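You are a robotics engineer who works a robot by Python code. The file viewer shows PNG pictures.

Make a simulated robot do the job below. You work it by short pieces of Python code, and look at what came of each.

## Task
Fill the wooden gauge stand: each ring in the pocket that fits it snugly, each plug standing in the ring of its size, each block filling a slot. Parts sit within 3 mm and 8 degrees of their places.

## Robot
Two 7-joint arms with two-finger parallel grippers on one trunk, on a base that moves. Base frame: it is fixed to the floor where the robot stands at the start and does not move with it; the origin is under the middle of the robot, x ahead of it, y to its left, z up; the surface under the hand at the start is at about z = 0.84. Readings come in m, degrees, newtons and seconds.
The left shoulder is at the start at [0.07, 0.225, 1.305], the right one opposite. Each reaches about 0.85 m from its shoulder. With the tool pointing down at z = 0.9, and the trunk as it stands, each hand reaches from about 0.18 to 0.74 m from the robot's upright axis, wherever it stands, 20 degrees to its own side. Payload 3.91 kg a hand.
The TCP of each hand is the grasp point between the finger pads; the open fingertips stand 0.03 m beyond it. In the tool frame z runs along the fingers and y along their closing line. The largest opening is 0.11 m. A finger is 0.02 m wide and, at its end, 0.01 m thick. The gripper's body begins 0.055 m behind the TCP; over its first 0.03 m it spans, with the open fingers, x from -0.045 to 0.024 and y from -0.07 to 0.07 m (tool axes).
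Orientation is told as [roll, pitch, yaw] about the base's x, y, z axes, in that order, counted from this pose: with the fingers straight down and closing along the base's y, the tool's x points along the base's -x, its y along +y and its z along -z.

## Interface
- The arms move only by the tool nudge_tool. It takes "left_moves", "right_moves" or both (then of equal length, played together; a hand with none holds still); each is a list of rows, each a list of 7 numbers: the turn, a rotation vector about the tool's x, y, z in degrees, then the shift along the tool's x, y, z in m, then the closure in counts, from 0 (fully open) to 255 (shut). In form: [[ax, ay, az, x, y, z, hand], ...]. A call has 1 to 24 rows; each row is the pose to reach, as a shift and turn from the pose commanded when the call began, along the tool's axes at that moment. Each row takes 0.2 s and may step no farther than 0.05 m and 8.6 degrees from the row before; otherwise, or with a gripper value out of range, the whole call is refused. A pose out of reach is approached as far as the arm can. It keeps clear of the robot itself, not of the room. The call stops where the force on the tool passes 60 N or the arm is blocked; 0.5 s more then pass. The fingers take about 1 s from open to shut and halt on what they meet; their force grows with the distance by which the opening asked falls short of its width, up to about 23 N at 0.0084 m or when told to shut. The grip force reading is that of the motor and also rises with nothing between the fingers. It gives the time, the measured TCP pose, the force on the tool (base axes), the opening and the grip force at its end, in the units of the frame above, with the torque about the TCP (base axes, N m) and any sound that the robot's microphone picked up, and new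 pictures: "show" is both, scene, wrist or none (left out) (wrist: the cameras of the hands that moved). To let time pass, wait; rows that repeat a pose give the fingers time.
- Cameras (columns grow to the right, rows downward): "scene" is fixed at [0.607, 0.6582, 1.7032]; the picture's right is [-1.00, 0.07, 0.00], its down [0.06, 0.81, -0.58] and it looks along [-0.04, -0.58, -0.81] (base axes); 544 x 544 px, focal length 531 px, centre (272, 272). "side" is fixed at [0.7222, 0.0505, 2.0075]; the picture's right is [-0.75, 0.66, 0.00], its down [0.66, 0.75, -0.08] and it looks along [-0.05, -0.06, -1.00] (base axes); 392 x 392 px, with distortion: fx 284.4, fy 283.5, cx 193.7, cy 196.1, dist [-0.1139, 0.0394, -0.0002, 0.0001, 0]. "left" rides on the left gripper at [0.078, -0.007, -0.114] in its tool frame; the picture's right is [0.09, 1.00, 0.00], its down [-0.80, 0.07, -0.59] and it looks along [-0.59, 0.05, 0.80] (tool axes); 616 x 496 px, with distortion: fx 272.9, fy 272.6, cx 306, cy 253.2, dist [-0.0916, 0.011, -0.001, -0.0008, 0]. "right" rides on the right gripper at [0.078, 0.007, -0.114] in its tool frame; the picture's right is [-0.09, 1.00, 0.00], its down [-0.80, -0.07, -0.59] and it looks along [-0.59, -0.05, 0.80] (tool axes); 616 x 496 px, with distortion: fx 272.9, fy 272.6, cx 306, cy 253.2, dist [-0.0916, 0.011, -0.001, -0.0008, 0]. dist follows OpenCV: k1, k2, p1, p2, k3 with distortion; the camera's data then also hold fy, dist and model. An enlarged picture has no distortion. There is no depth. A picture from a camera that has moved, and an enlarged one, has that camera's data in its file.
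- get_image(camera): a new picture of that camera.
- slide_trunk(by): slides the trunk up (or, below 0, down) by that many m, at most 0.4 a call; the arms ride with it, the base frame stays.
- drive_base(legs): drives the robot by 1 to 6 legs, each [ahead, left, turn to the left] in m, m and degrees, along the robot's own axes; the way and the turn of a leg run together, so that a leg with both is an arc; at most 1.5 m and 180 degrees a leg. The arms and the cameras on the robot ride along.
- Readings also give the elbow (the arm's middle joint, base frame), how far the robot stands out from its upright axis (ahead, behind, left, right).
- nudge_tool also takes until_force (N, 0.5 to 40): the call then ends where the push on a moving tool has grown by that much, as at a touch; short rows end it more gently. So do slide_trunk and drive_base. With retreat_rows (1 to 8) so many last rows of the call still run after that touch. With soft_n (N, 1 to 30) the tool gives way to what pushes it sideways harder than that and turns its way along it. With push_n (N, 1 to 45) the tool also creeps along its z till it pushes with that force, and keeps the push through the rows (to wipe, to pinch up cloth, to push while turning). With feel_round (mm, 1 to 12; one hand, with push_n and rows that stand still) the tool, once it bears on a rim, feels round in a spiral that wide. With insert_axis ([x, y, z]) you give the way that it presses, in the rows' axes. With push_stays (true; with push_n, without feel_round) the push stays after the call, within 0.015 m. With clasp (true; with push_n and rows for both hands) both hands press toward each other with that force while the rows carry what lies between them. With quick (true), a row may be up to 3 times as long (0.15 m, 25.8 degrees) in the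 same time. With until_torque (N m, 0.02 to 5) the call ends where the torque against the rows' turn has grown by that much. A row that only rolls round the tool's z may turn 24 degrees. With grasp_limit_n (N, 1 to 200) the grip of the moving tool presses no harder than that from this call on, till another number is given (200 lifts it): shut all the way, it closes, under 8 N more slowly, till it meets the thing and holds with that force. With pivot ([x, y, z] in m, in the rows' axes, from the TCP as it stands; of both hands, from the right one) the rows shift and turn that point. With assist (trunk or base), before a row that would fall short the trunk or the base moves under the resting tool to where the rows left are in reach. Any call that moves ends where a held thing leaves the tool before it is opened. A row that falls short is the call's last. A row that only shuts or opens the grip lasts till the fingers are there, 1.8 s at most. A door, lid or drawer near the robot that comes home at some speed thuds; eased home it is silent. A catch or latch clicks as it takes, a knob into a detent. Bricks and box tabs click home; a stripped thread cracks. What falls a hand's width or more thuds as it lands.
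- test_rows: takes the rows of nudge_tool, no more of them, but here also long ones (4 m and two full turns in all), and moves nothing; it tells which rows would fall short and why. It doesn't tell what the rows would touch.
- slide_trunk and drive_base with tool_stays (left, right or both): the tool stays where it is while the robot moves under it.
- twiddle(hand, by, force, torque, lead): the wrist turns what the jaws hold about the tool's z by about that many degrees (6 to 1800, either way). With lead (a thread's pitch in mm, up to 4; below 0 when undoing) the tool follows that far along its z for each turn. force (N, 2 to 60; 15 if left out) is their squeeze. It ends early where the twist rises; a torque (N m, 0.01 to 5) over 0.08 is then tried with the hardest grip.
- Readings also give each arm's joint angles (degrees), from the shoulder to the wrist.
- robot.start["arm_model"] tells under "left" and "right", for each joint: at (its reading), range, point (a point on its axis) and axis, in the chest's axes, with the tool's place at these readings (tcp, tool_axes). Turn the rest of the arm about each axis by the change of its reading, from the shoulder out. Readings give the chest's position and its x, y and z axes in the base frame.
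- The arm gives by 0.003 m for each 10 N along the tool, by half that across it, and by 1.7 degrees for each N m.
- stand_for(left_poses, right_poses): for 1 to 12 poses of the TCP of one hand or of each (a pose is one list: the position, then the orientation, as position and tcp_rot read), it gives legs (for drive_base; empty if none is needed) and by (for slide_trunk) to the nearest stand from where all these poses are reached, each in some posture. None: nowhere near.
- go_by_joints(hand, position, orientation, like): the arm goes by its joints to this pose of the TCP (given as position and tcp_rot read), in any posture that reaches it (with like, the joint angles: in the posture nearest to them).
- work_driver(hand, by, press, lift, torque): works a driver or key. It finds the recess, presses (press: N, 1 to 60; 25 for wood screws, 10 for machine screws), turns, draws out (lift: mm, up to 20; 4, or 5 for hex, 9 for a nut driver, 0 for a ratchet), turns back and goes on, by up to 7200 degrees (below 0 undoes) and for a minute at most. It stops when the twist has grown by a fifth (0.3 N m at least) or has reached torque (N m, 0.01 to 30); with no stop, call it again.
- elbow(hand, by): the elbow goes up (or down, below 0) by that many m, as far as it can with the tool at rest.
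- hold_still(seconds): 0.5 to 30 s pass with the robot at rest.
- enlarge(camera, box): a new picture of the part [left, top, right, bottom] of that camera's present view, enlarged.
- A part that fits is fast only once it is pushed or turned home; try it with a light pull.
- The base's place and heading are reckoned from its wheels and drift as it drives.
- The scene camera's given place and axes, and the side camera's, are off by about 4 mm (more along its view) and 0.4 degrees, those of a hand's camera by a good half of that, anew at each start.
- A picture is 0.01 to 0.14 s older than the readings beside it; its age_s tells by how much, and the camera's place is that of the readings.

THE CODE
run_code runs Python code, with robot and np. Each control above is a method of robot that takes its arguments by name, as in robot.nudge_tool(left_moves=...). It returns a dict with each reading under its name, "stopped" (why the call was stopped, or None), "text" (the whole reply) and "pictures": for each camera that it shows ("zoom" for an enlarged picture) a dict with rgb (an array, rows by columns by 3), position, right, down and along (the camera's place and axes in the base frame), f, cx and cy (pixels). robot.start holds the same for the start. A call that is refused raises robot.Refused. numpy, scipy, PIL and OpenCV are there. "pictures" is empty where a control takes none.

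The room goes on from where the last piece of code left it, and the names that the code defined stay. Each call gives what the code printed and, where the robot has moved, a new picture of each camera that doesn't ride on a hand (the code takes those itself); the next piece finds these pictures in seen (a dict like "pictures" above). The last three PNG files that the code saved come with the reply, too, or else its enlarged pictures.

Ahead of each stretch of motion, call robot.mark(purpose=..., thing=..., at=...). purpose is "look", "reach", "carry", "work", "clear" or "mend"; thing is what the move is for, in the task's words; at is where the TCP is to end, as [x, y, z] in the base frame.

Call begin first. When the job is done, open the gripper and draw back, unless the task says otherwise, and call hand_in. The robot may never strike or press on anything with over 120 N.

Request:
begin()

```text
The code runs in /workdir/runs/start0.
clock: 0.0
left_position: [0.4371, 0.2667, 1.1646]
left_tcp_rot: [0.1, 0.2, -0.1]
left_ft_force: [-0.3, -0.3, 0.5]
left_wrist_torque: [0.01, 0.0, -0.02]
left_finger_gap: 0.11
left_grasp_force: 0.0
left_joint angles: [-27.5, 136.2, 34.2, 115.6, -67.9, 34.0, 147.2]
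left_elbow: [0.1861, 0.4247, 1.498]
right_position: [0.5123, -0.1499, 1.1063]
right_tcp_rot: [-0.1, 0.1, 0.0]
right_ft_force: [-0.2, -0.1, -0.2]
right_wrist_torque: [0.02, 0.0, -0.01]
right_finger_gap: 0.1102
right_grasp_force: 0.1
right_joint angles: [110.9, 32.0, -106.7, 92.9, -83.8, 17.2, 149.3]
right_elbow: [0.3221, -0.3683, 1.3939]
trunk travel left (down, up): [-0.8, 0.14]
robot x, y, heading: [-0.0001, 0.0044, -0.2]
stands out: [0.564, 0.265, 0.505, 0.442]
chest position: [0.0056, 0.0011, 1.3043]
chest axes: [[1.0, 0.0, -0.0041], [0.0, 1.0, -0.0005], [0.0041, 0.0005, 1.0]]
at 0 s; pictures: scene, side
```

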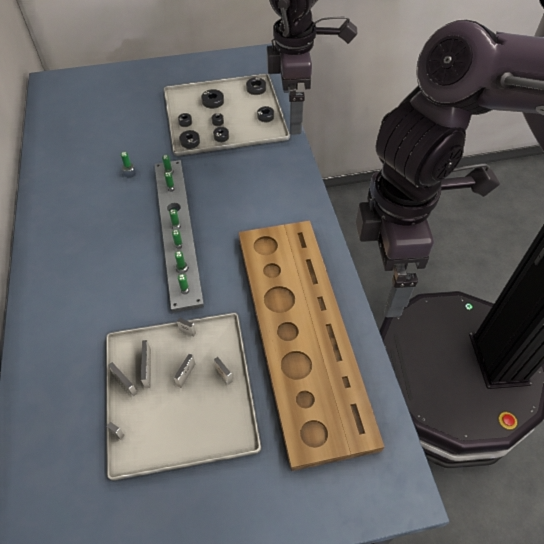

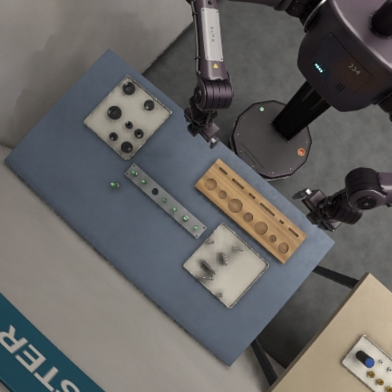

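```python
import os, json
from PIL import Image
print(robot.start.keys())
for k,v in robot.start['pictures'].items():
    print(k,{a:(b if a!='rgb' else b.shape) for a,b in v.items()})
print(robot.start['arm_model'])
def save(p,name):
    Image.fromarray(np.asarray(p['rgb']).astype(np.uint8)).save(name)
Z={}
for nm,box in dict(rings=[155,55,295,175],plugs=[100,140,230,320],stand=[220,210,400,475]).items():
    r=robot.enlarge(camera='scene',box=box)
    Z[nm]=r['pictures']['zoom']
    print(r['text'])
    print({a:(b if a!='rgb' else b.shape) for a,b in Z[nm].items()})
    save(Z[nm],nm+'.png')
```

```text
dict_keys(['stopped', 'text', 'clock', 'left_position', 'left_tcp_rot', 'left_ft_force', 'left_wrist_torque', 'left_finger_gap', 'left_grasp_force', 'left_joint angles', 'left_elbow', 'right_position', 'right_tcp_rot', 'right_ft_force', 'right_wrist_torque', 'right_finger_gap', 'right_grasp_force', 'right_joint angles', 'right_elbow', 'trunk travel left (down, up)', 'robot x, y, heading', 'stands out', 'chest position', 'chest axes', 'pictures', 'arm_model'])
scene {'position': array([0.607 , 0.6582, 1.7032]), 'right': array([-0.9972,  0.0747,  0.    ]), 'down': array([ 0.0606,  0.8098, -0.5836]), 'along': array([-0.0436, -0.5819, -0.8121]), 'f': 531.1, 'cx': 272.0, 'cy': 272.0, 'age_s': 0.093, 'rgb': (544, 544, 3)}
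right {'position': array([ 0.4356, -0.1427,  1.2215]), 'right': array([ 8.810e-02,  9.961e-01, -1.000e-04]), 'down': array([ 0.8012, -0.0708,  0.5941]), 'along': array([ 0.5918, -0.0524, -0.8044]), 'f': 272.9, 'cx': 306.0, 'cy': 253.2, 'fy': 272.6, 'dist': array([-0.0916,  0.011 , -0.001 , -0.0008,  0.    ]), 'model': 'radial', 'age_s': 0.035, 'rgb': (496, 616, 3)}
left {'position': array([0.3598, 0.2606, 1.2784]), 'right': array([-0.0883,  0.9961,  0.0014]), 'down': array([0.8016, 0.0702, 0.5936]), 'along': array([ 0.5912,  0.0535, -0.8048]), 'f': 272.9, 'cx': 306.0, 'cy': 253.2, 'fy': 272.6, 'dist': array([-0.0916,  0.011 , -0.001 , -0.0008,  0.    ]), 'model': 'radial', 'age_s': 0.039, 'rgb': (496, 616, 3)}
side {'position': array([0.7222, 0.0505, 2.0075]), 'right': array([-0.7509,  0.6604,  0.    ]), 'down': array([ 0.6582,  0.7484, -0.0819]), 'along': array([-0.0541, -0.0615, -0.9966]), 'f': 284.4, 'cx': 193.7, 'cy': 196.1, 'fy': 283.5, 'dist': array([-1.139e-01,  3.940e-02, -2.000e-04,  1.000e-04,  0.000e+00]), 'model': 'radial', 'age_s': 0.099, 'rgb': (392, 392, 3)}
{'left': {'at': [-27.53, 136.24, 34.2, 115.61, -67.87, 34.01, 147.18], 'range': [[-66.0, 170.0], [-23.0, 147.0], [-147.0, 147.0], [2.0, 144.0], [-84.0, 84.0], [-115.0, 115.0], [-172.0, 172.0]], 'point': [[0.0646, 0.1544, 0.0005], [0.0646, 0.2244, 0.0006], [0.0944, 0.2866, 0.0584], [0.1822, 0.4236, 0.1925], [0.39, 0.2431, 0.116], [0.4257, 0.2658, 0.0541], [0.4261, 0.2659, -0.0009]], 'axis': [[0.0, -1.0, -0.0005], [0.8887, 0.0002, -0.4585], [-0.3312, -0.6913, -0.6422], [0.2373, 0.5977, -0.7658], [-0.6934, -0.4479, -0.5644], [-0.5409, 0.8411, -0.003], [-0.0068, -0.0008, 1.0]], 'slides': [False, False, False, False, False, False, False], 'tcp': [0.427, 0.266, -0.1359], 'tool_axes': [[-1.0, 0.0013, -0.0068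], [0.0013, 1.0, 0.0008], [0.0068, 0.0008, -1.0]]}, 'right': {'at': [110.89, 31.97, -106.72, 92.86, -83.75, 17.17, 149.29], 'range': [[-66.0, 170.0], [-23.0, 147.0], [-147.0, 147.0], [2.0, 144.0], [-84.0, 84.0], [-115.0, 115.0], [-172.0, 172.0]], 'point': [[0.0646, -0.1556, 0.0004], [0.0646, -0.2256, 0.0004], [0.1358, -0.2733, 0.0278], [0.3135, -0.3683, 0.0903], [0.4828, -0.1392, 0.0677], [0.5023, -0.1505, -0.0038], [0.5027, -0.1505, -0.0588]], 'axis': [[0.0, -1.0, -0.0005], [0.3604, 0.0005, -0.9328], [0.7913, -0.5296, 0.3055], [-0.2031, 0.2436, 0.9484], [0.8192, -0.4883, 0.3009], [0.5111, 0.8595, 0.0035], [0.0069, 0.0, -1.0]], 'slides': [False, False, False, False, False, False, False], 'tcp': [0.5036, -0.1505, -0.1938], 'tool_axes': [[-1.0, 0.0005, -0.0069], [0.0005, 1.0, 0.0], [0.0069, 0.0, -1.0]]}}
3.89 times; it has an f, cx and cy of its own
{'position': array([0.607 , 0.6582, 1.7032]), 'right': array([-0.9972,  0.0747,  0.    ]), 'down': array([ 0.0606,  0.8098, -0.5836]), 'along': array([-0.0436, -0.5819, -0.8121]), 'f': 2063.7, 'cx': 454.6, 'cy': 882.1, 'age_s': 0.093, 'rgb': (544, 544, 3)}
3.02 times; it has an f, cx and cy of its own
{'position': array([0.607 , 0.6582, 1.7032]), 'right': array([-0.9972,  0.0747,  0.    ]), 'down': array([ 0.0606,  0.8098, -0.5836]), 'along': array([-0.0436, -0.5819, -0.8121]), 'f': 1605.1, 'cx': 595.4, 'cy': 398.9, 'age_s': 0.093, 'rgb': (544, 544, 3)}
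2.05 times; it has an f, cx and cy of its own
{'position': array([0.607 , 0.6582, 1.7032]), 'right': array([-0.9972,  0.0747,  0.    ]), 'down': array([ 0.0606,  0.8098, -0.5836]), 'along': array([-0.0436, -0.5819, -0.8121]), 'f': 1090.3, 'cx': 194.0, 'cy': 127.3, 'age_s': 0.093, 'rgb': (544, 544, 3)}
at 0 s; pictures: rings.png, plugs.png, stand.png
```

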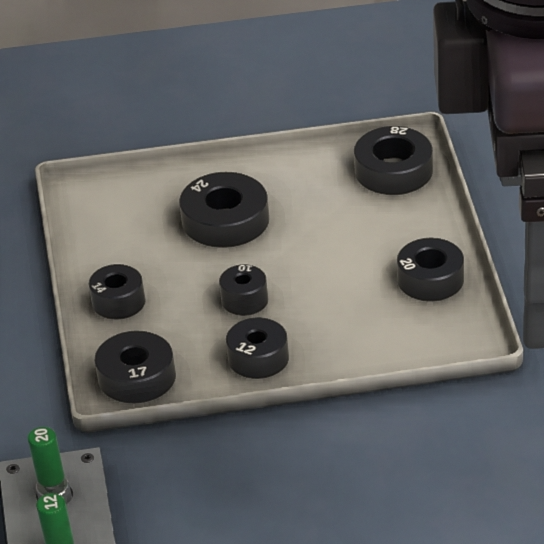

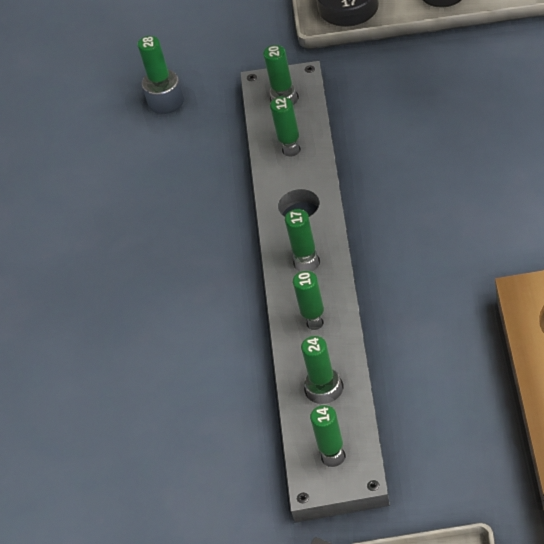

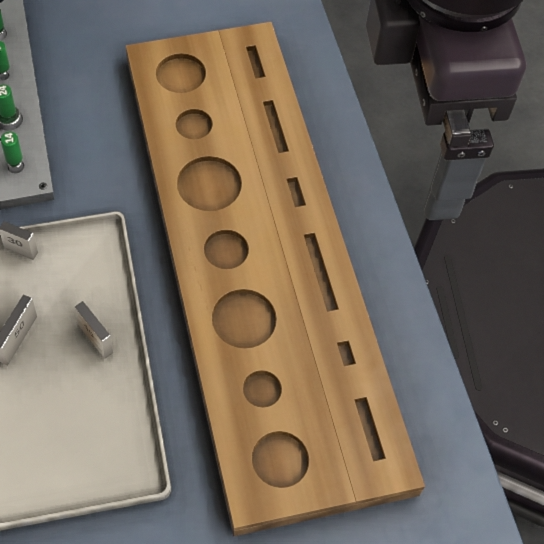

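```python
r=robot.enlarge(camera='scene',box=[95,305,265,480]); Z['blocks']=r['pictures']['zoom']; save(Z['blocks'],'blocks.png')
save(robot.start['pictures']['left'],'L0.png');save(robot.start['pictures']['right'],'R0.png')
```

```text
at 0 s; pictures: blocks.png, L0.png, R0.png
```

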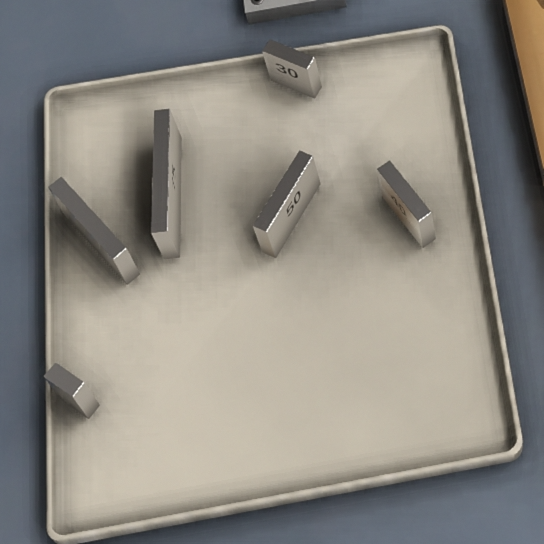

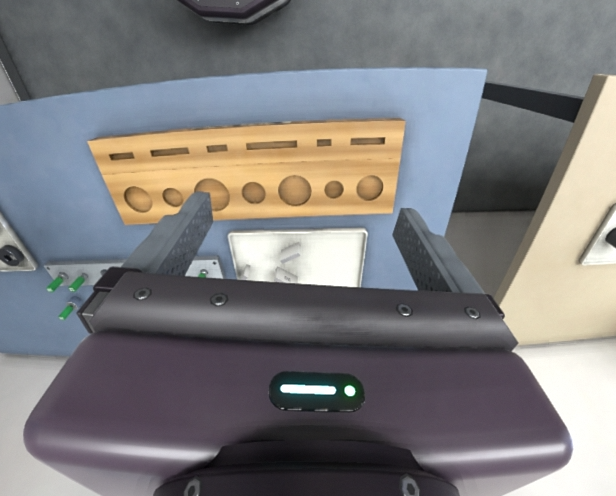

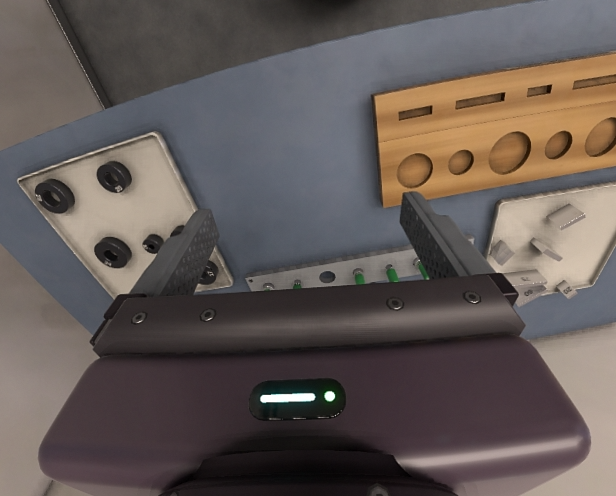

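```python
import time, cv2
from scipy.spatial.transform import Rotation as Rot
from scipy.optimize import least_squares
def camR(c): return np.array([c['right'],c['down'],c['along']],float)
def proj(c,P):
    P=np.asarray(P,float); q=(P-np.asarray(c['position']))@camR(c).T
    x=q[...,0]/q[...,2]; y=q[...,1]/q[...,2]
    if c.get('dist') is not None:
        k1,k2,p1,p2,k3=c['dist']; r2=x*x+y*y; s=1+k1*r2+k2*r2*r2+k3*r2**3
        x,y=x*s+2*p1*x*y+p2*(r2+2*x*x), y*s+p1*(r2+2*y*y)+2*p2*x*y
    return np.stack([c['f']*x+c['cx'],c.get('fy',c['f'])*y+c['cy']],-1)
def ray(c,uv):
    uv=np.asarray(uv,float)
    x=(uv[...,0]-c['cx'])/c['f']; y=(uv[...,1]-c['cy'])/c.get('fy',c['f'])
    if c.get('dist') is not None:
        k1,k2,p1,p2,k3=c['dist']; x0,y0=x.copy(),y.copy()
        for _ in range(30):
            r2=x*x+y*y; s=1+k1*r2+k2*r2*r2+k3*r2**3
            x,y=(x0-2*p1*x*y-p2*(r2+2*x*x))/s,(y0-p1*(r2+2*y*y)-2*p2*x*y)/s
    d=np.stack([x,y,np.ones_like(x)],-1)@camR(c)
    return d/np.linalg.norm(d,axis=-1,keepdims=True)
def onz(c,uv,z):
    d=ray(c,uv); p=np.asarray(c['position']); t=(z-p[2])/d[...,2]
    return p+d*t[...,None]
def tri(obs):
    A=np.zeros((3,3));b=np.zeros(3)
    for c,uv in obs:
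        d=ray(c,uv);M=np.eye(3)-np.outer(d,d);A+=M;b+=M@np.asarray(c['position'])
    P=np.linalg.solve(A,b)
    return P,[float(np.linalg.norm(np.cross(P-np.asarray(c['position']),ray(c,uv)))) for c,uv in obs]
S0=robot.start['pictures']
t=time.time()
r=robot.enlarge(camera='left',box=[80,110,250,240]);p=r['pictures']['zoom'];print(r['text'],time.time()-t,{a:(b if a!='rgb' else b.shape) for a,b in p.items()})
save(p,'a.png')
r=robot.enlarge(camera='side',box=[180,150,320,320]);p=r['pictures']['zoom'];print(r['text'],time.time()-t,{a:(b if a!='rgb' else b.shape) for a,b in p.items()})
save(p,'b.png')
r=robot.enlarge(camera='side',box=[75,65,215,245]);p=r['pictures']['zoom'];print(r['text'],time.time()-t,{a:(b if a!='rgb' else b.shape) for a,b in p.items()})
save(p,'c.png')
# stand corners
sc=[(239,231),(310,221),(384,448),(292,467)]
lf=[(124,225),(88,140),(405,120),(392,212)]
for a,b in zip(sc,lf): print(tri([(S0['scene'],a),(S0['left'],b)]))
for uv in [(29,72),(270,44),(449,523),(0,400)]: print(onz(S0['scene'],uv,0.84))
```

```text
3.22 times; it has an f, cx and cy of its own 0.9180929660797119 {'position': array([0.3598, 0.2606, 1.2784]), 'right': array([-0.0883,  0.9961,  0.0014]), 'down': array([0.8016, 0.0702, 0.5936]), 'along': array([ 0.5912,  0.0535, -0.8048]), 'f': 877.9, 'cx': 796.7, 'cy': 523.9, 'age_s': 0.039, 'rgb': (500, 616, 3)}
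2.21 times; it has an f, cx and cy of its own 1.6741833686828613 {'position': array([0.7222, 0.0505, 2.0075]), 'right': array([-0.7509,  0.6604,  0.    ]), 'down': array([ 0.6582,  0.7484, -0.0819]), 'along': array([-0.0541, -0.0615, -0.9966]), 'f': 629.7, 'cx': 65.6, 'cy': 104.8, 'age_s': 0.099, 'rgb': (392, 392, 3)}
2.09 times; it has an f, cx and cy of its own 2.2399239540100098 {'position': array([0.7222, 0.0505, 2.0075]), 'right': array([-0.7509,  0.6604,  0.    ]), 'down': array([ 0.6582,  0.7484, -0.0819]), 'along': array([-0.0541, -0.0615, -0.9966]), 'f': 595.1, 'cx': 302.7, 'cy': 286.8, 'age_s': 0.099, 'rgb': (392, 392, 3)}
(array([ 0.6215705 , -0.03888713,  0.87758764]), [0.001173783333806988, 0.0011737833338068806])
(array([ 0.47527939, -0.05314498,  0.87897515]), [0.0015026841906989026, 0.0015026841906988781])
(array([0.41458757, 0.40877874, 0.86541256]), [0.0027253044642188227, 0.002725304464218879])
(array([0.56055733, 0.42736183, 0.86715788]), [0.002014321359491075, 0.0020143213594910766])
[ 1.1751114 -0.6840142  0.84     ]
[ 0.50576354 -0.77107491  0.84      ]
[0.33143784 0.51991021 0.84      ]
[1.04343741 0.27315835 0.84      ]
at 0 s; pictures: a.png, b.png, c.png
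```

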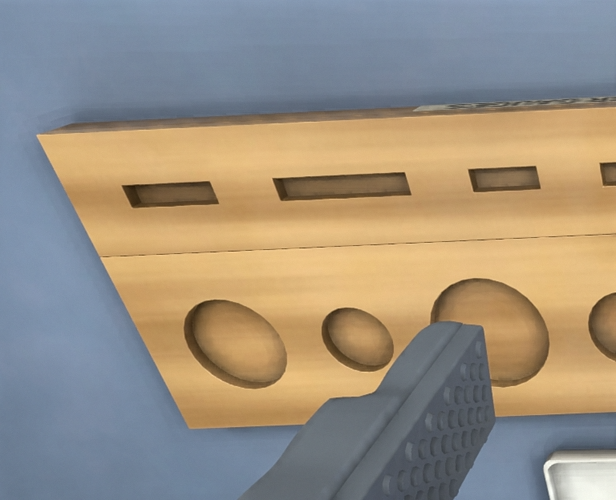

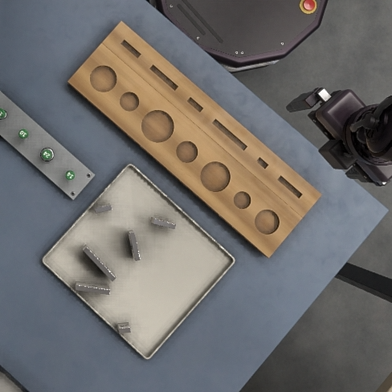

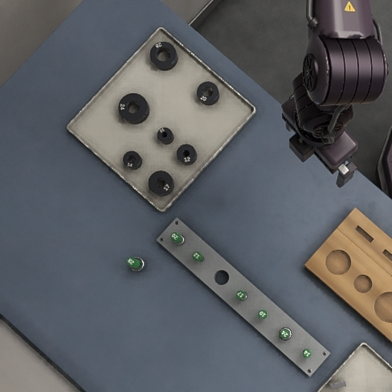

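```python
SZ={'scene':(544,544),'side':(392,392),'left':(616,496),'right':(616,496)}
F0={k:S0[k]['f'] for k in SZ}
def big(camera,box,zoom=6.0):
    W,H=SZ[camera]; l,t,r_,b=box
    l=max(0,int(l));t=max(0,int(t));r_=min(W,int(np.ceil(r_)));b=min(H,int(np.ceil(b)))
    tw=int(W/zoom); th=int(H/zoom)
    if camera in('left','right','side'): tw=int(tw*0.92); th=int(th*0.92)
    def starts(a,b_,w,M):
        if b_-a<=w: 
            s=int(np.clip((a+b_-w)//2,0,M-w)); return [s]
        n=int(np.ceil((b_-a-w)/(w*0.88)))+1
        return [int(round(v)) for v in np.linspace(a,b_-w,n)]
    tiles=[]
    for y in starts(t,b,th,H):
        for x in starts(l,r_,tw,W):
            tiles.append(robot.enlarge(camera=camera,box=[x,y,x+tw,y+th])['pictures']['zoom'])
    if len(tiles)==1:
        c=dict(tiles[0]); c['rgb']=np.asarray(c['rgb']).astype(np.uint8); return c
    f=F0[camera]*zoom
    ex=np.array([[(-p['cx'])/p['f'],(-p['cy'])/p['f'],(p['rgb'].shape[1]-p['cx'])/p['f'],(p['rgb'].shape[0]-p['cy'])/p['f']] for p in tiles])
    x0,y0=ex[:,0].min(),ex[:,1].min();x1,y1=ex[:,2].max(),ex[:,3].max()
    w=int((x1-x0)*f);h=int((y1-y0)*f)
    acc=np.zeros((h,w,3),np.float32);wt=np.zeros((h,w),np.float32)
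    cx,cy=-x0*f,-y0*f
    for p in tiles:
        s=f/p['f']; hh,ww=p['rgb'].shape[:2]
        # continuous coords: pixel i covers [i,i+1]
        M=np.array([[s,0,cx-s*p['cx']+0.5*s-0.5],[0,s,cy-s*p['cy']+0.5*s-0.5]])
        wx=np.minimum(np.arange(ww)+1,ww-np.arange(ww));wy=np.minimum(np.arange(hh)+1,hh-np.arange(hh))
        wm=np.minimum(np.minimum.outer(wy,wx),30).astype(np.float32)**2
        im=cv2.warpAffine(np.asarray(p['rgb']).astype(np.float32),M,(w,h),flags=cv2.INTER_LINEAR,borderMode=cv2.BORDER_REPLICATE)
        m=cv2.warpAffine(wm,M,(w,h),flags=cv2.INTER_LINEAR)
        acc+=im*m[...,None];wt+=m
    c={k:tiles[0][k] for k in('position','right','down','along')}
    c.update(f=f,cx=cx,cy=cy,rgb=np.clip(acc/np.maximum(wt,1e-6)[...,None],0,255).astype(np.uint8))
    return c
t=time.time()
B={}
B['scene']=big('scene',[95,65,395,485]);print(time.time()-t,B['scene']['rgb'].shape)
B['side']=big('side',[75,65,315,315]);print(time.time()-t,B['side']['rgb'].shape)
save(B['scene'],'a.png');save(B['side'],'b.png')
```

```text
17.639938354492188 (2520, 1800, 3)
28.88138699531555 (1567, 1505, 3)
at 0 s; pictures: b.png
```

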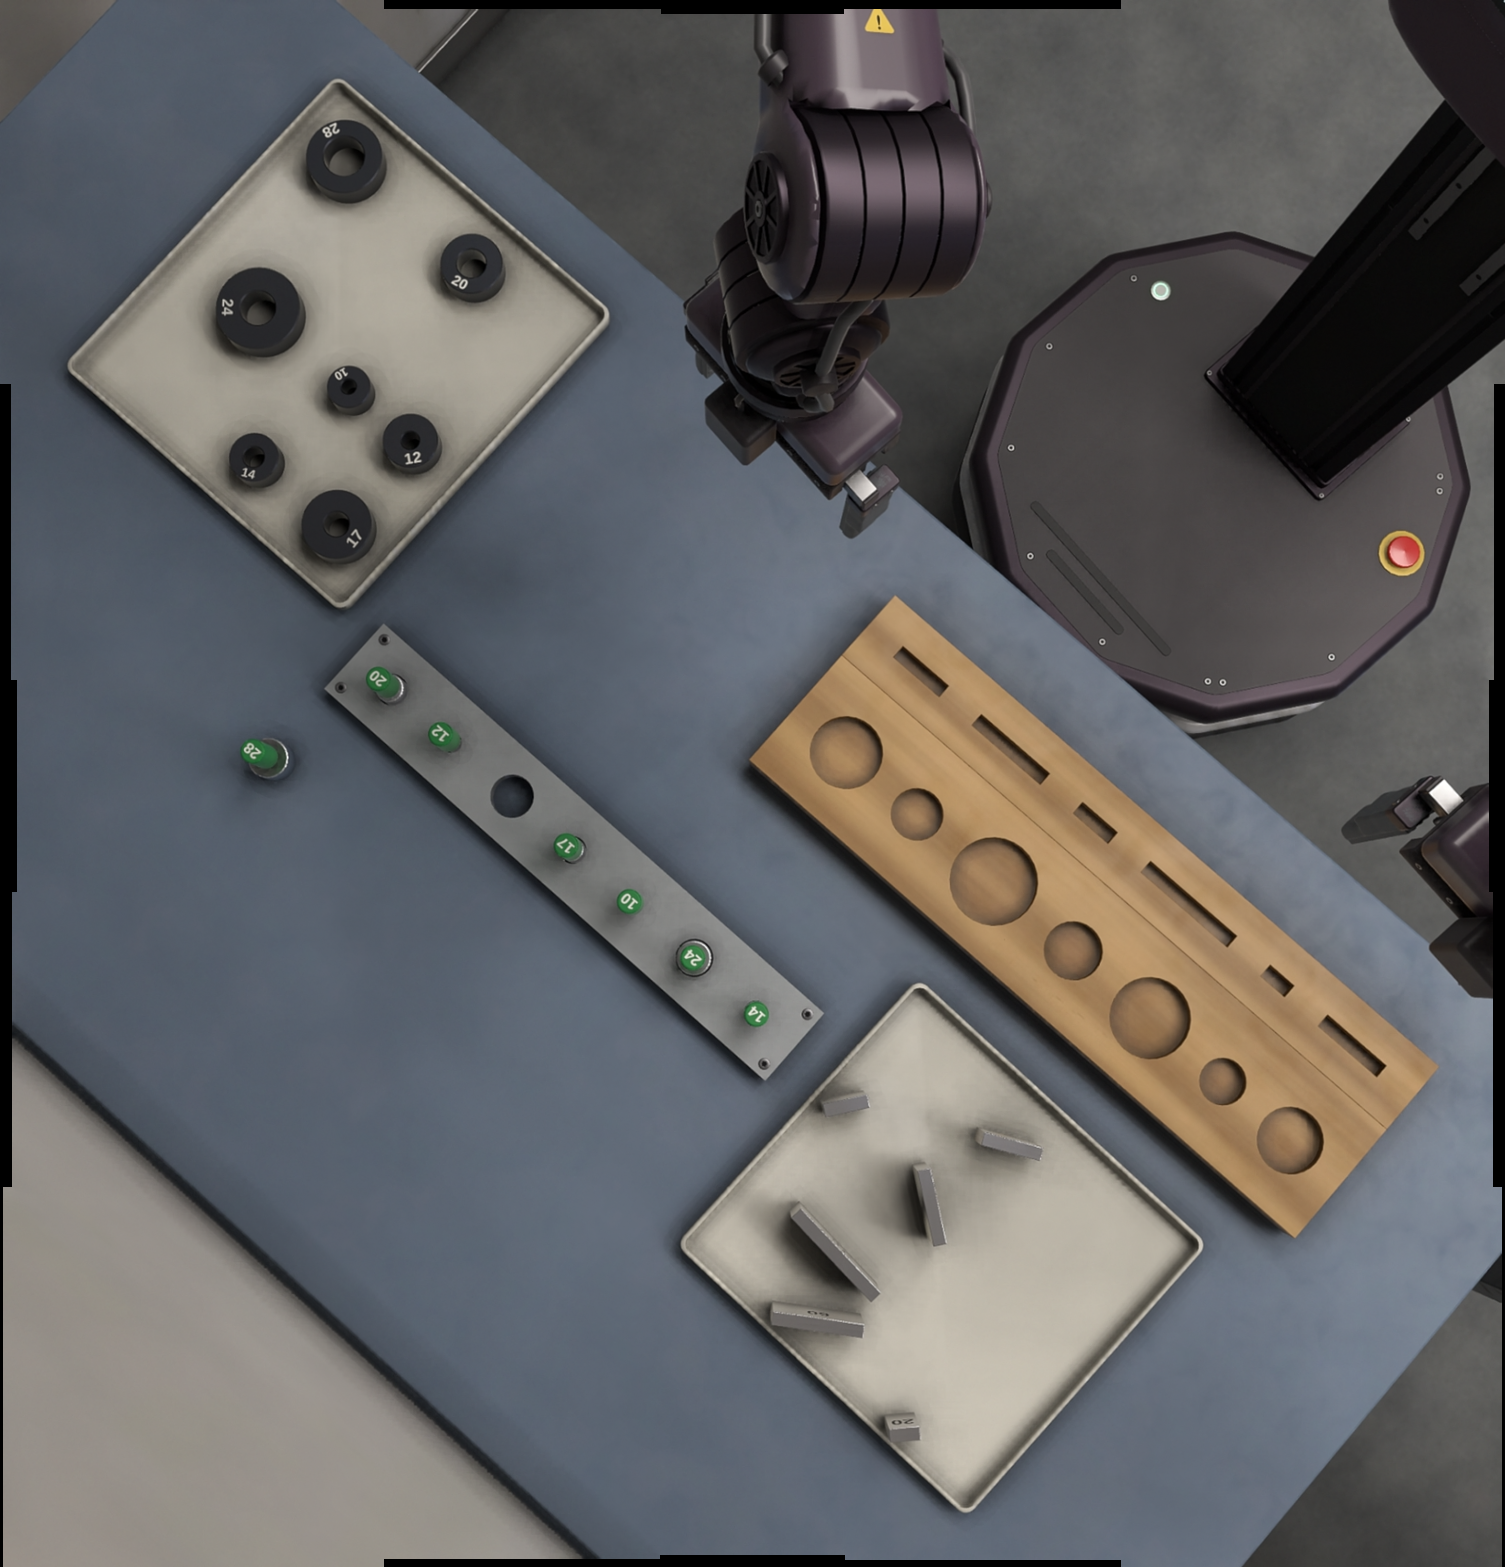

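```python
t=time.time()
B['left']=big('left',[0,105,420,330],5);print(time.time()-t,B['left']['rgb'].shape)
B['right']=big('right',[5,45,616,310],5);print(time.time()-t,B['right']['rgb'].shape)
save(B['left'],'a.png');save(B['right'],'b.png')
import pickle
pickle.dump((B,S0),open('B0.pkl','wb'))
```

```text
10.595083236694336 (1369, 2377, 3)
35.17908573150635 (1636, 3648, 3)
at 0 s; pictures: none, as the robot has not moved
```

```python
def crop(c,box,s=1.0):
    l,t,r_,b=[int(v) for v in box]
    H,W=c['rgb'].shape[:2]; l=max(l,0);t=max(t,0);r_=min(r_,W);b=min(b,H)
    im=c['rgb'][t:b,l:r_]
    if s!=1: 
        im=cv2.resize(im,None,fx=s,fy=s,interpolation=cv2.INTER_AREA if s<1 else cv2.INTER_CUBIC)
    d=dict(c);d.update(rgb=im,f=c['f']*s,cx=(c['cx']-l)*s,cy=(c['cy']-t)*s)
    if 'fy' in c: d['fy']=c['fy']*s
    return d
save(crop(B['scene'],[0,0,1800,1500],0.8),'a.png');save(crop(B['scene'],[0,900,1800,2520],0.8),'b.png')
save(crop(B['right'],[0,0,3648,1636],0.42),'c.png')
```

```text
at 0 s; pictures: a.png, b.png, c.png
```

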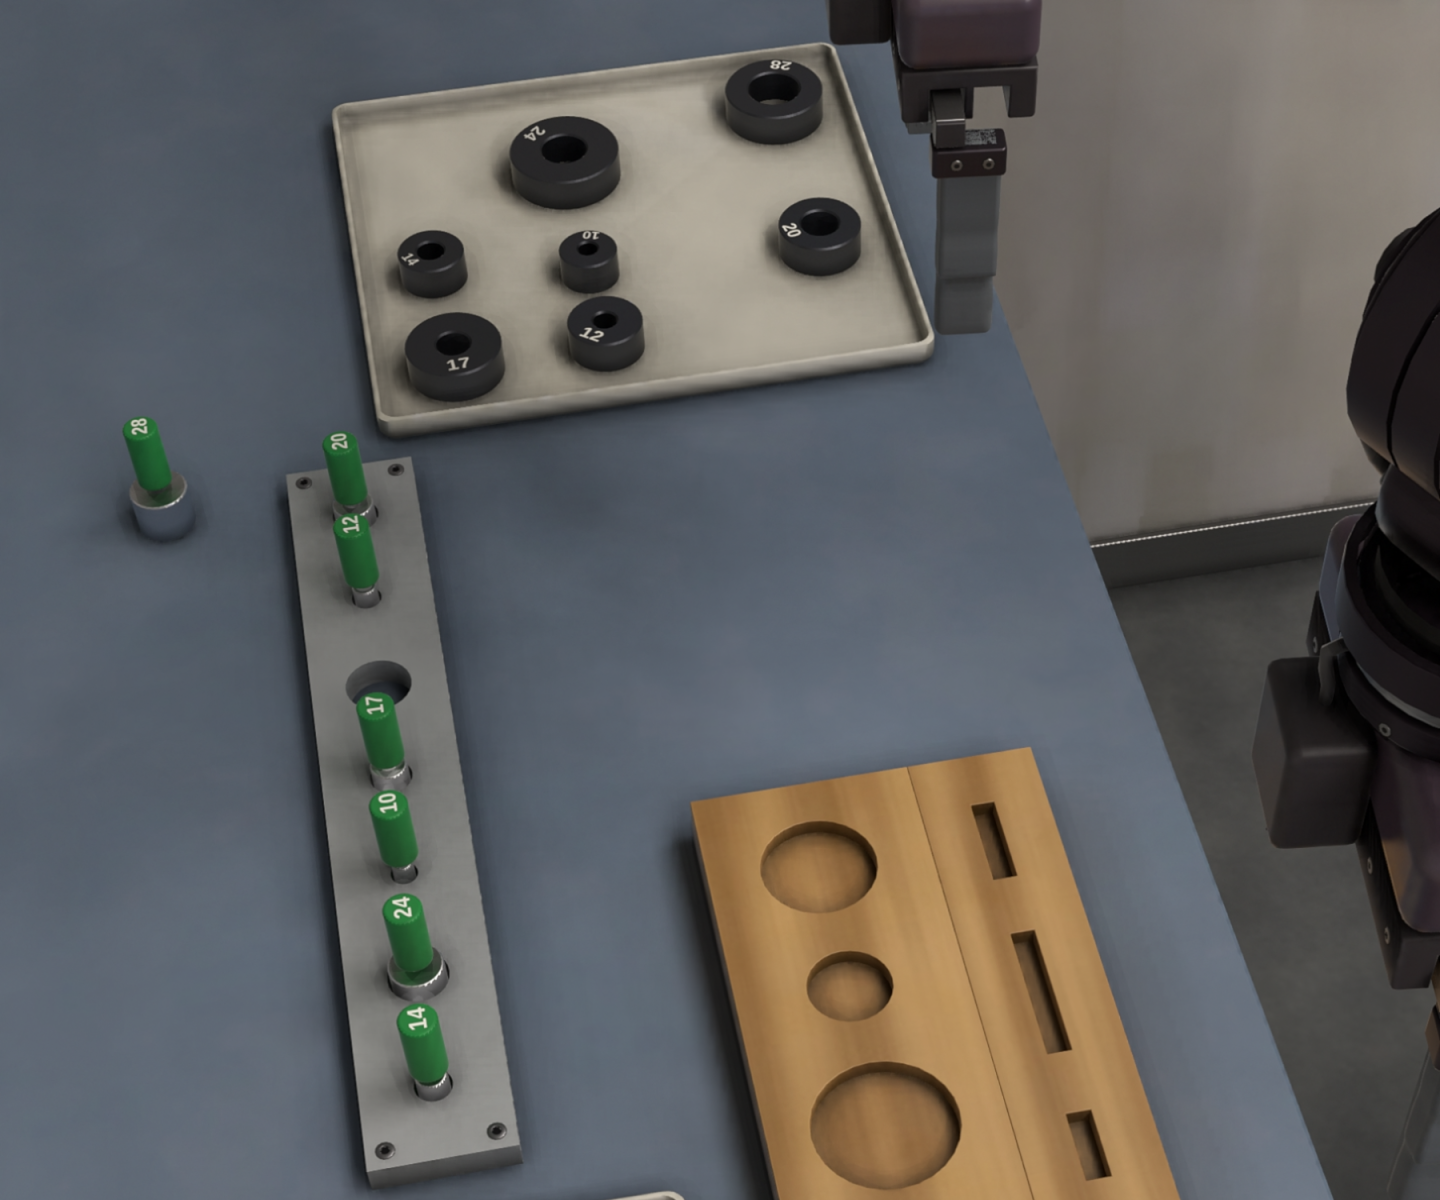

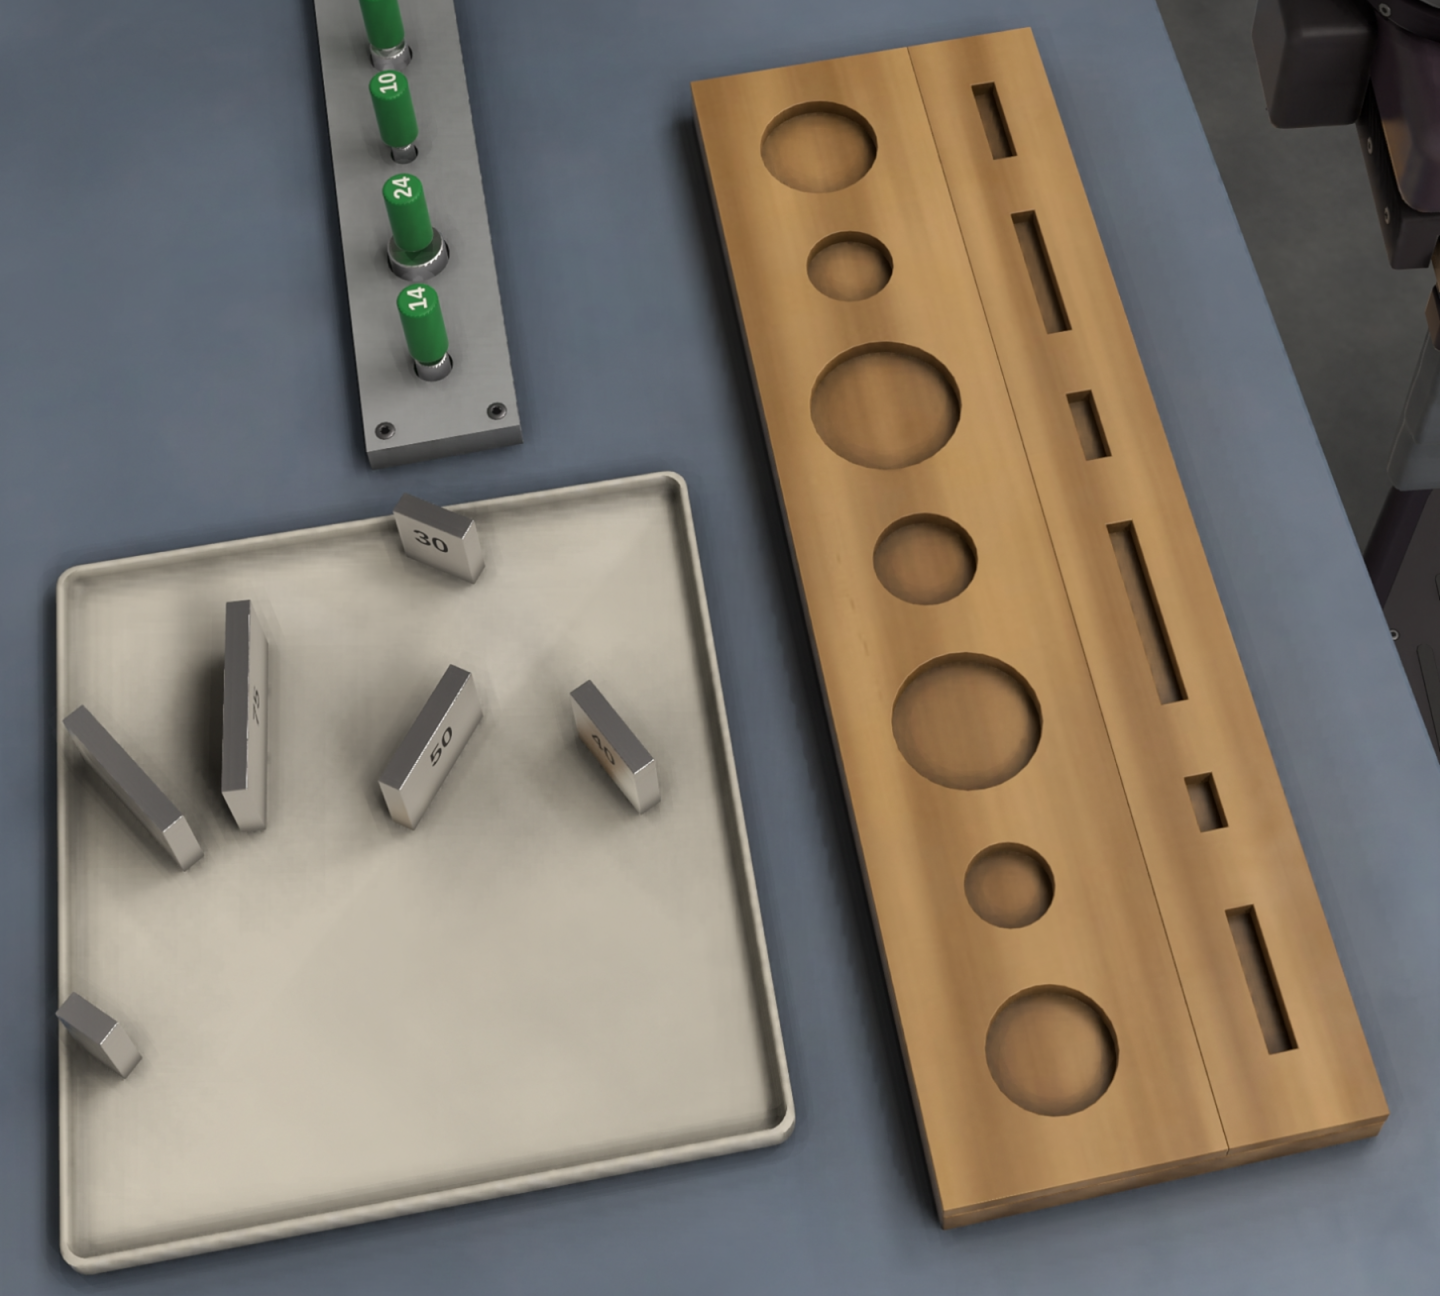

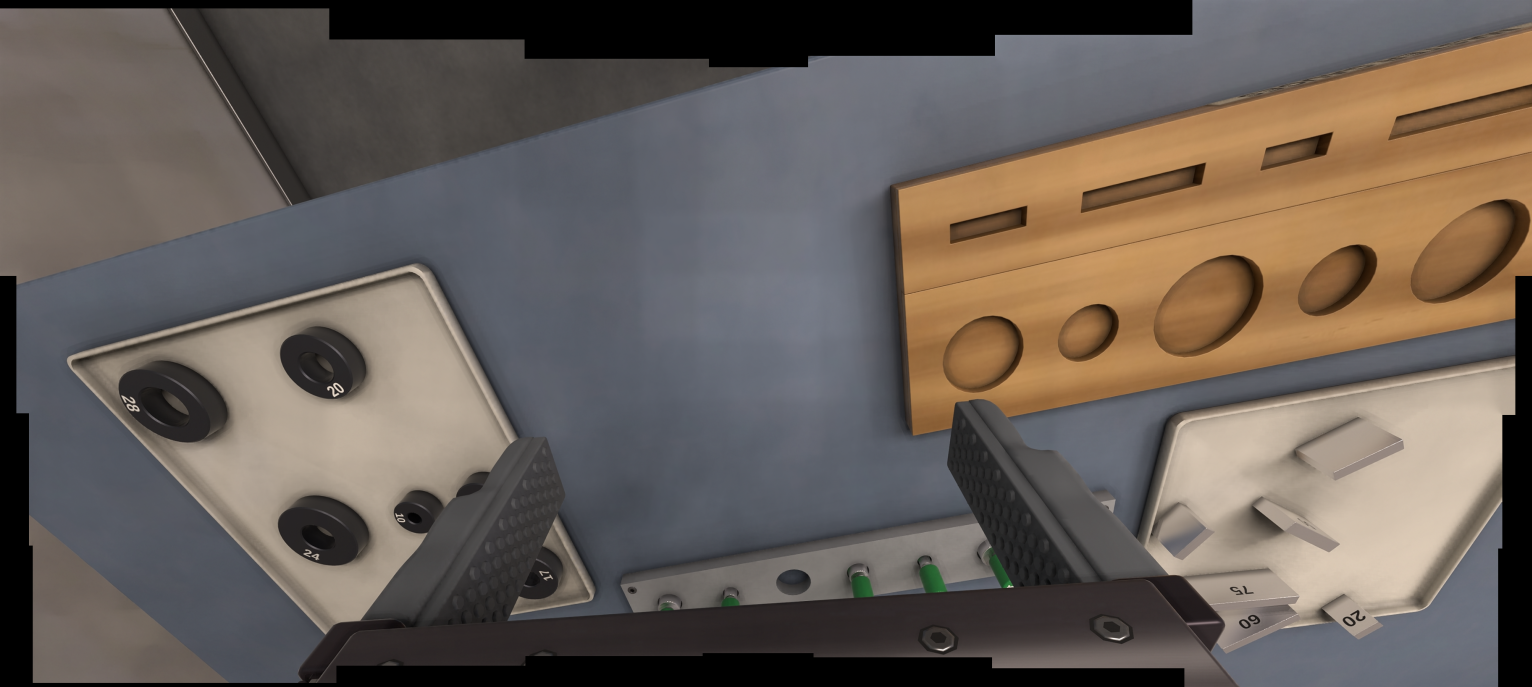

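```python
save(crop(B['left'],[0,0,2377,1369],0.62),'a.png')
a=lambda u,v:(u/0.8,v/0.8); b=lambda u,v:(u/0.8,v/0.8+900); rr=lambda u,v:(u/0.42,v/0.42)
OBS={
'c1':dict(scene=a(691,802),side=(750,760),right=rr(913,435)),
'c2':dict(scene=a(1031,747),side=(895,596),right=rr(898,189)),
'c3':dict(scene=b(1389,1114),side=(1439,1068)),
'c4':dict(scene=b(943,1211),side=(1295,1238)),
's1':dict(scene=a(304,483),side=(341,687)),
's2':dict(scene=a(396,469),side=(384,639),right=rr(632,590)),
's3':dict(scene=a(385,1150),side=(764,1063)),
's4':dict(scene=a(497,1131),side=(807,1014)),
'r28':dict(scene=a(773,89),side=(344,158),right=rr(169,405)),
'r24':dict(scene=a(564,148),side=(258,309),right=rr(319,535)),
'r20':dict(scene=a(820,222),side=(471,265),right=rr(318,366)),
'r14':dict(scene=a(431,250),side=(255,457)),
'r10':dict(scene=a(588,248),side=(348,387),right=rr(414,518)),
'r12':dict(scene=a(605,319),side=(411,440)),
'r17':dict(scene=a(453,343),side=(336,523)),
'p28':dict(scene=a(140,427),side=(253,750)),
'p20':dict(scene=a(340,442),side=(379,678)),
'p12':dict(scene=a(351,525),side=(441,734)),
'p17':dict(scene=a(375,705),side=(566,845)),
'p10':dict(scene=a(389,803),side=(629,901)),
'p24':dict(scene=a(403,907),side=(693,957)),
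'p14':dict(scene=a(417,1018),side=(757,1014)),
}
for k,o in OBS.items():
    P,e=tri([(B[c],uv) for c,uv in o.items()]);print(k,P.round(4),np.round(np.array(e)*1000,1))
```

```text
c1 [ 0.6254 -0.0479  0.8655] [3.3 4.  1.7]
c2 [ 0.4773 -0.0674  0.8658] [3.7 4.1 1.2]
c3 [0.4156 0.4082 0.8618] [5. 5.]
c4 [0.5636 0.4272 0.8581] [4.3 4.3]
s1 [ 0.8028 -0.2741  0.8501] [2.3 2.3]
s2 [ 0.7586 -0.2752  0.855 ] [2.9 3.8 3.2]
s3 [0.7532 0.1088 0.8489] [3.3 3.3]
s4 [0.7094 0.1033 0.849 ] [3.6 3.6]
r28 [ 0.5609 -0.5522  0.8598] [3.7 2.1 4.2]
r24 [ 0.6751 -0.5082  0.8606] [3.5 2.6 4. ]
r20 [ 0.5437 -0.4344  0.862 ] [3.7 3.  3.5]
r14 [ 0.7436 -0.4322  0.86  ] [2. 2.]
r10 [ 0.6639 -0.4239  0.8623] [3.3 3.  3.3]
r12 [ 0.6553 -0.3702  0.8609] [2.2 2.2]
r17 [ 0.7315 -0.3608  0.8583] [2.2 2.2]
p28 [ 0.87   -0.2676  0.8958] [2.1 2.1]
p20 [ 0.7769 -0.2491  0.8969] [2.2 2.2]
p12 [ 0.77  -0.194  0.897] [2.6 2.6]
p17 [ 0.756  -0.0847  0.8965] [2.8 2.8]
p10 [ 0.7487 -0.0301  0.8962] [3.1 3.1]
p24 [0.7414 0.0248 0.8964] [3.1 3.1]
p14 [0.7345 0.0798 0.8966] [3.1 3.1]
at 0 s; pictures: a.png
```

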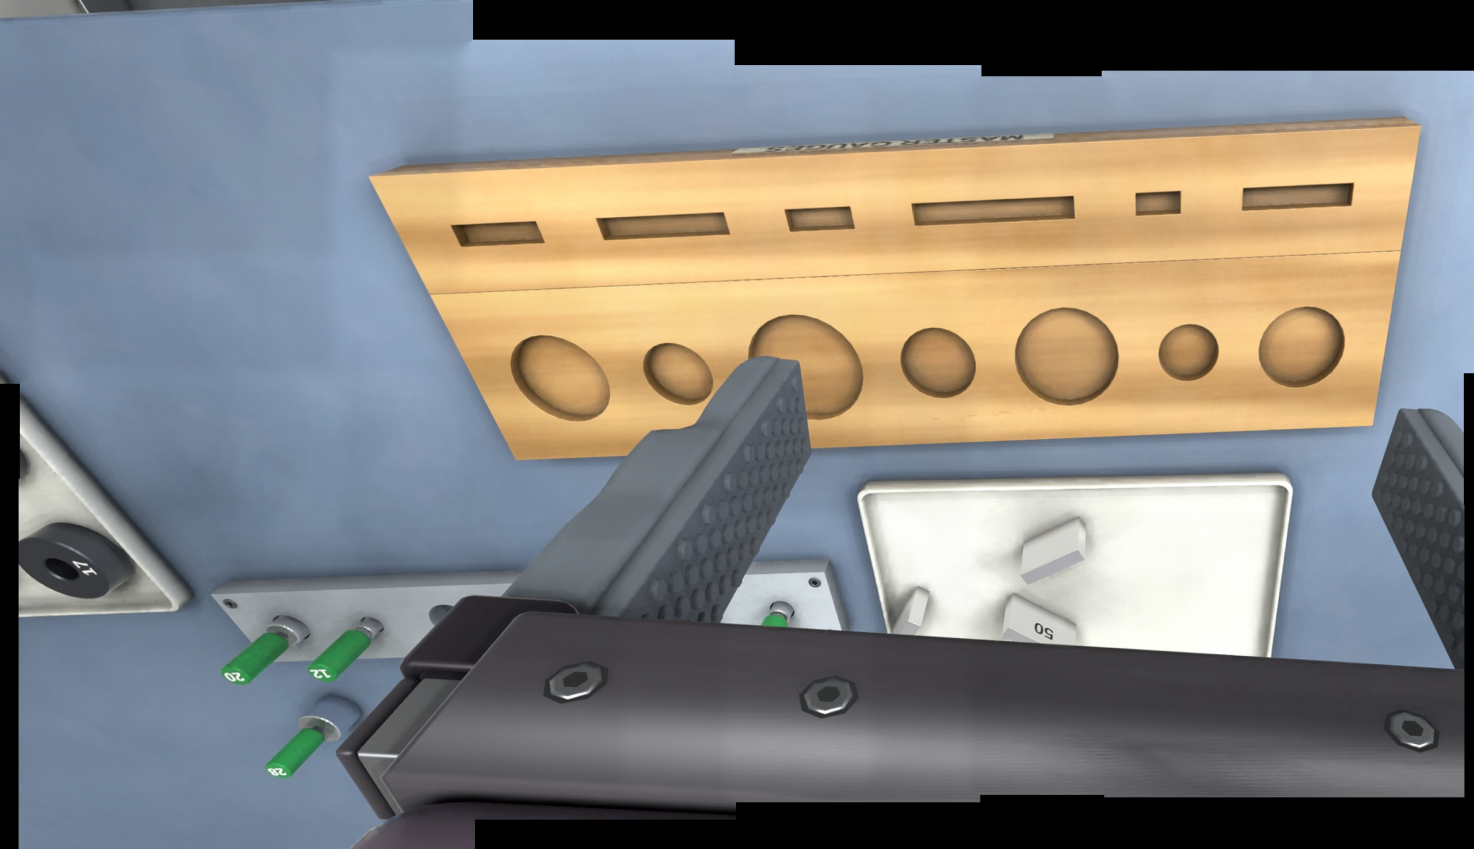

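```python
ll=lambda u,v:(u/0.62,v/0.62)
for k,uv in dict(c1=ll(516,460),c2=ll(369,177),c3=ll(1420,125),c4=ll(1372,426),s2=ll(230,604),s4=ll(814,582),r17=ll(62,570),p20=ll(234,677),p12=ll(321,674),p28=ll(277,771)).items(): OBS[k]['left']=uv
def corr(c,d):
    # d: shift(3) in base, rotvec(3) in base
    o=dict(c); Rm=Rot.from_rotvec(d[3:6]).as_matrix()
    o['position']=np.asarray(c['position'])+d[:3]
    for k in('right','down','along'): o[k]=Rm@np.asarray(c[k])
    return o
def ortho_axes(c):
    U,_,Vt=np.linalg.svd(camR(c));M=U@Vt;c['right'],c['down'],c['along']=M;return c
for k in B: ortho_axes(B[k])
cams=['scene','side','left','right']; keys=list(OBS)
def unpack(x):
    C={c:corr(B[c],x[6*i:6*i+6]) for i,c in enumerate(cams)}
    zs=dict(zip('csrp',x[24:28])); P={k:np.r_[x[28+2*i:30+2*i],zs[k[0]]] for i,k in enumerate(keys)}
    return C,P
def res(x):
    C,P=unpack(x);r=[]
    for k,o in OBS.items():
        for c,uv in o.items(): r+=list((proj(C[c],P[k])-uv)/(1.5 if k[0]!='p' else 2.5))
    for i,c in enumerate(cams):
        s=1 if i<2 else 0.55
        r+=list(x[6*i:6*i+3]/(0.003*s))+list(x[6*i+3:6*i+6]/np.radians(0.3*s))
    return np.array(r)
x0=np.r_[np.zeros(24),0.865,0.855,0.86,0.897,np.concatenate([tri([(B[c],uv) for c,uv in OBS[k].items()])[0][:2] for k in keys])]
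s=least_squares(res,x0,x_scale=0.001)
C,P=unpack(s.x);print(np.sqrt(np.mean(s.fun**2)))
for i,c in enumerate(cams): print(c,(s.x[6*i:6*i+3]*1000).round(1),np.degrees(s.x[6*i+3:6*i+6]).round(2))
for k in keys: print(k,P[k].round(4),{c:(proj(C[c],P[k])-uv).round(1).tolist() for c,uv in OBS[k].items()})
print(np.linalg.norm(P['c1']-P['c2']),np.linalg.norm(P['c3']-P['c4']),np.linalg.norm(P['c1']-P['c4']),np.linalg.norm(P['c3']-P['c2']))
print([round(np.linalg.norm(P['p'+a_]-P['p'+b_]),4) for a_,b_ in [('20','12'),('12','17'),('17','10'),('10','24'),('24','14')]])
```

```text
0.3762828911986713
scene [ 0.6 -0.6 -0.4] [ 0.16 -0.31 -0.02]
side [-0.3  0.2 -0.4] [0.17 0.09 0.27]
left [-1.3  0.4  0.5] [ 0.04  0.17 -0.11]
right [ 1.1 -0.3 -0.3] [-0.18  0.06 -0.02]
c1 [ 0.6274 -0.047   0.8616] {'scene': [-0.5, 0.7], 'side': [-0.3, -0.2], 'right': [-0.5, -0.6], 'left': [0.2, -0.1]}
c2 [ 0.4785 -0.0666  0.8616] {'scene': [-0.4, 0.0], 'side': [0.5, -0.4], 'right': [0.8, 0.7], 'left': [-0.9, -0.6]}
c3 [0.416  0.4101 0.8616] {'scene': [0.3, -0.1], 'side': [0.2, -1.3], 'left': [0.4, 0.8]}
c4 [0.5648 0.4297 0.8616] {'scene': [-0.2, 0.1], 'side': [-0.3, 0.5], 'left': [-0.2, -0.7]}
s1 [ 0.8045 -0.2684  0.8522] {'scene': [0.2, -0.3], 'side': [-0.0, 0.6]}
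s2 [ 0.7609 -0.2745  0.8522] {'scene': [-0.3, -0.1], 'side': [0.1, 0.6], 'right': [-0.6, -0.8], 'left': [0.3, 0.2]}
s3 [0.7542 0.1129 0.8522] {'scene': [0.2, 0.0], 'side': [-0.4, 0.2]}
s4 [0.7103 0.1074 0.8522] {'scene': [0.2, -0.3], 'side': [0.3, -0.2], 'left': [0.2, 0.6]}
r28 [ 0.5628 -0.5497  0.8593] {'scene': [0.7, -0.1], 'side': [1.2, 0.5], 'right': [-0.4, 1.1]}
r24 [ 0.6769 -0.5067  0.8593] {'scene': [0.6, 0.7], 'side': [0.5, -0.6], 'right': [-0.2, 1.2]}
r20 [ 0.5455 -0.4342  0.8593] {'scene': [-0.3, 0.3], 'side': [0.5, -0.8], 'right': [-0.0, 0.2]}
r14 [ 0.7461 -0.4279  0.8593] {'scene': [0.3, 0.4], 'side': [-0.6, -0.1]}
r10 [ 0.6663 -0.4238  0.8593] {'scene': [-1.6, -0.8], 'side': [-0.5, -0.0], 'right': [0.5, -2.0]}
r12 [ 0.6578 -0.3669  0.8593] {'scene': [0.4, 0.4], 'side': [-0.8, 0.1]}
r17 [ 0.7339 -0.3553  0.8593] {'scene': [-0.2, -0.2], 'side': [0.1, 1.0], 'left': [-0.3, -0.4]}
p28 [ 0.871  -0.2617  0.8985] {'scene': [0.7, -0.8], 'side': [0.0, 0.2], 'left': [0.5, 0.9]}
p20 [ 0.7786 -0.2442  0.8985] {'scene': [0.2, -0.9], 'side': [-0.4, 0.2], 'left': [0.7, -0.5]}
p12 [ 0.7715 -0.1893  0.8985] {'scene': [0.0, -0.5], 'side': [-0.1, -0.1], 'left': [0.4, -0.2]}
p17 [ 0.7573 -0.0802  0.8985] {'scene': [0.0, -0.1], 'side': [0.0, 0.1]}
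p10 [ 0.7499 -0.0257  0.8985] {'scene': [-0.2, -0.0], 'side': [0.3, -0.2]}
p24 [0.7426 0.0288 0.8985] {'scene': [0.1, 0.2], 'side': [-0.3, -0.1]}
p14 [0.7357 0.0835 0.8985] {'scene': [0.3, 0.4], 'side': [-0.8, -0.1]}
0.15013705577550912 0.15016512454554132 0.48079241628089564 0.48072436752334685
[np.float64(0.0553), np.float64(0.1101), np.float64(0.055), np.float64(0.055), np.float64(0.0551)]
at 0 s; pictures: none, as the robot has not moved
```

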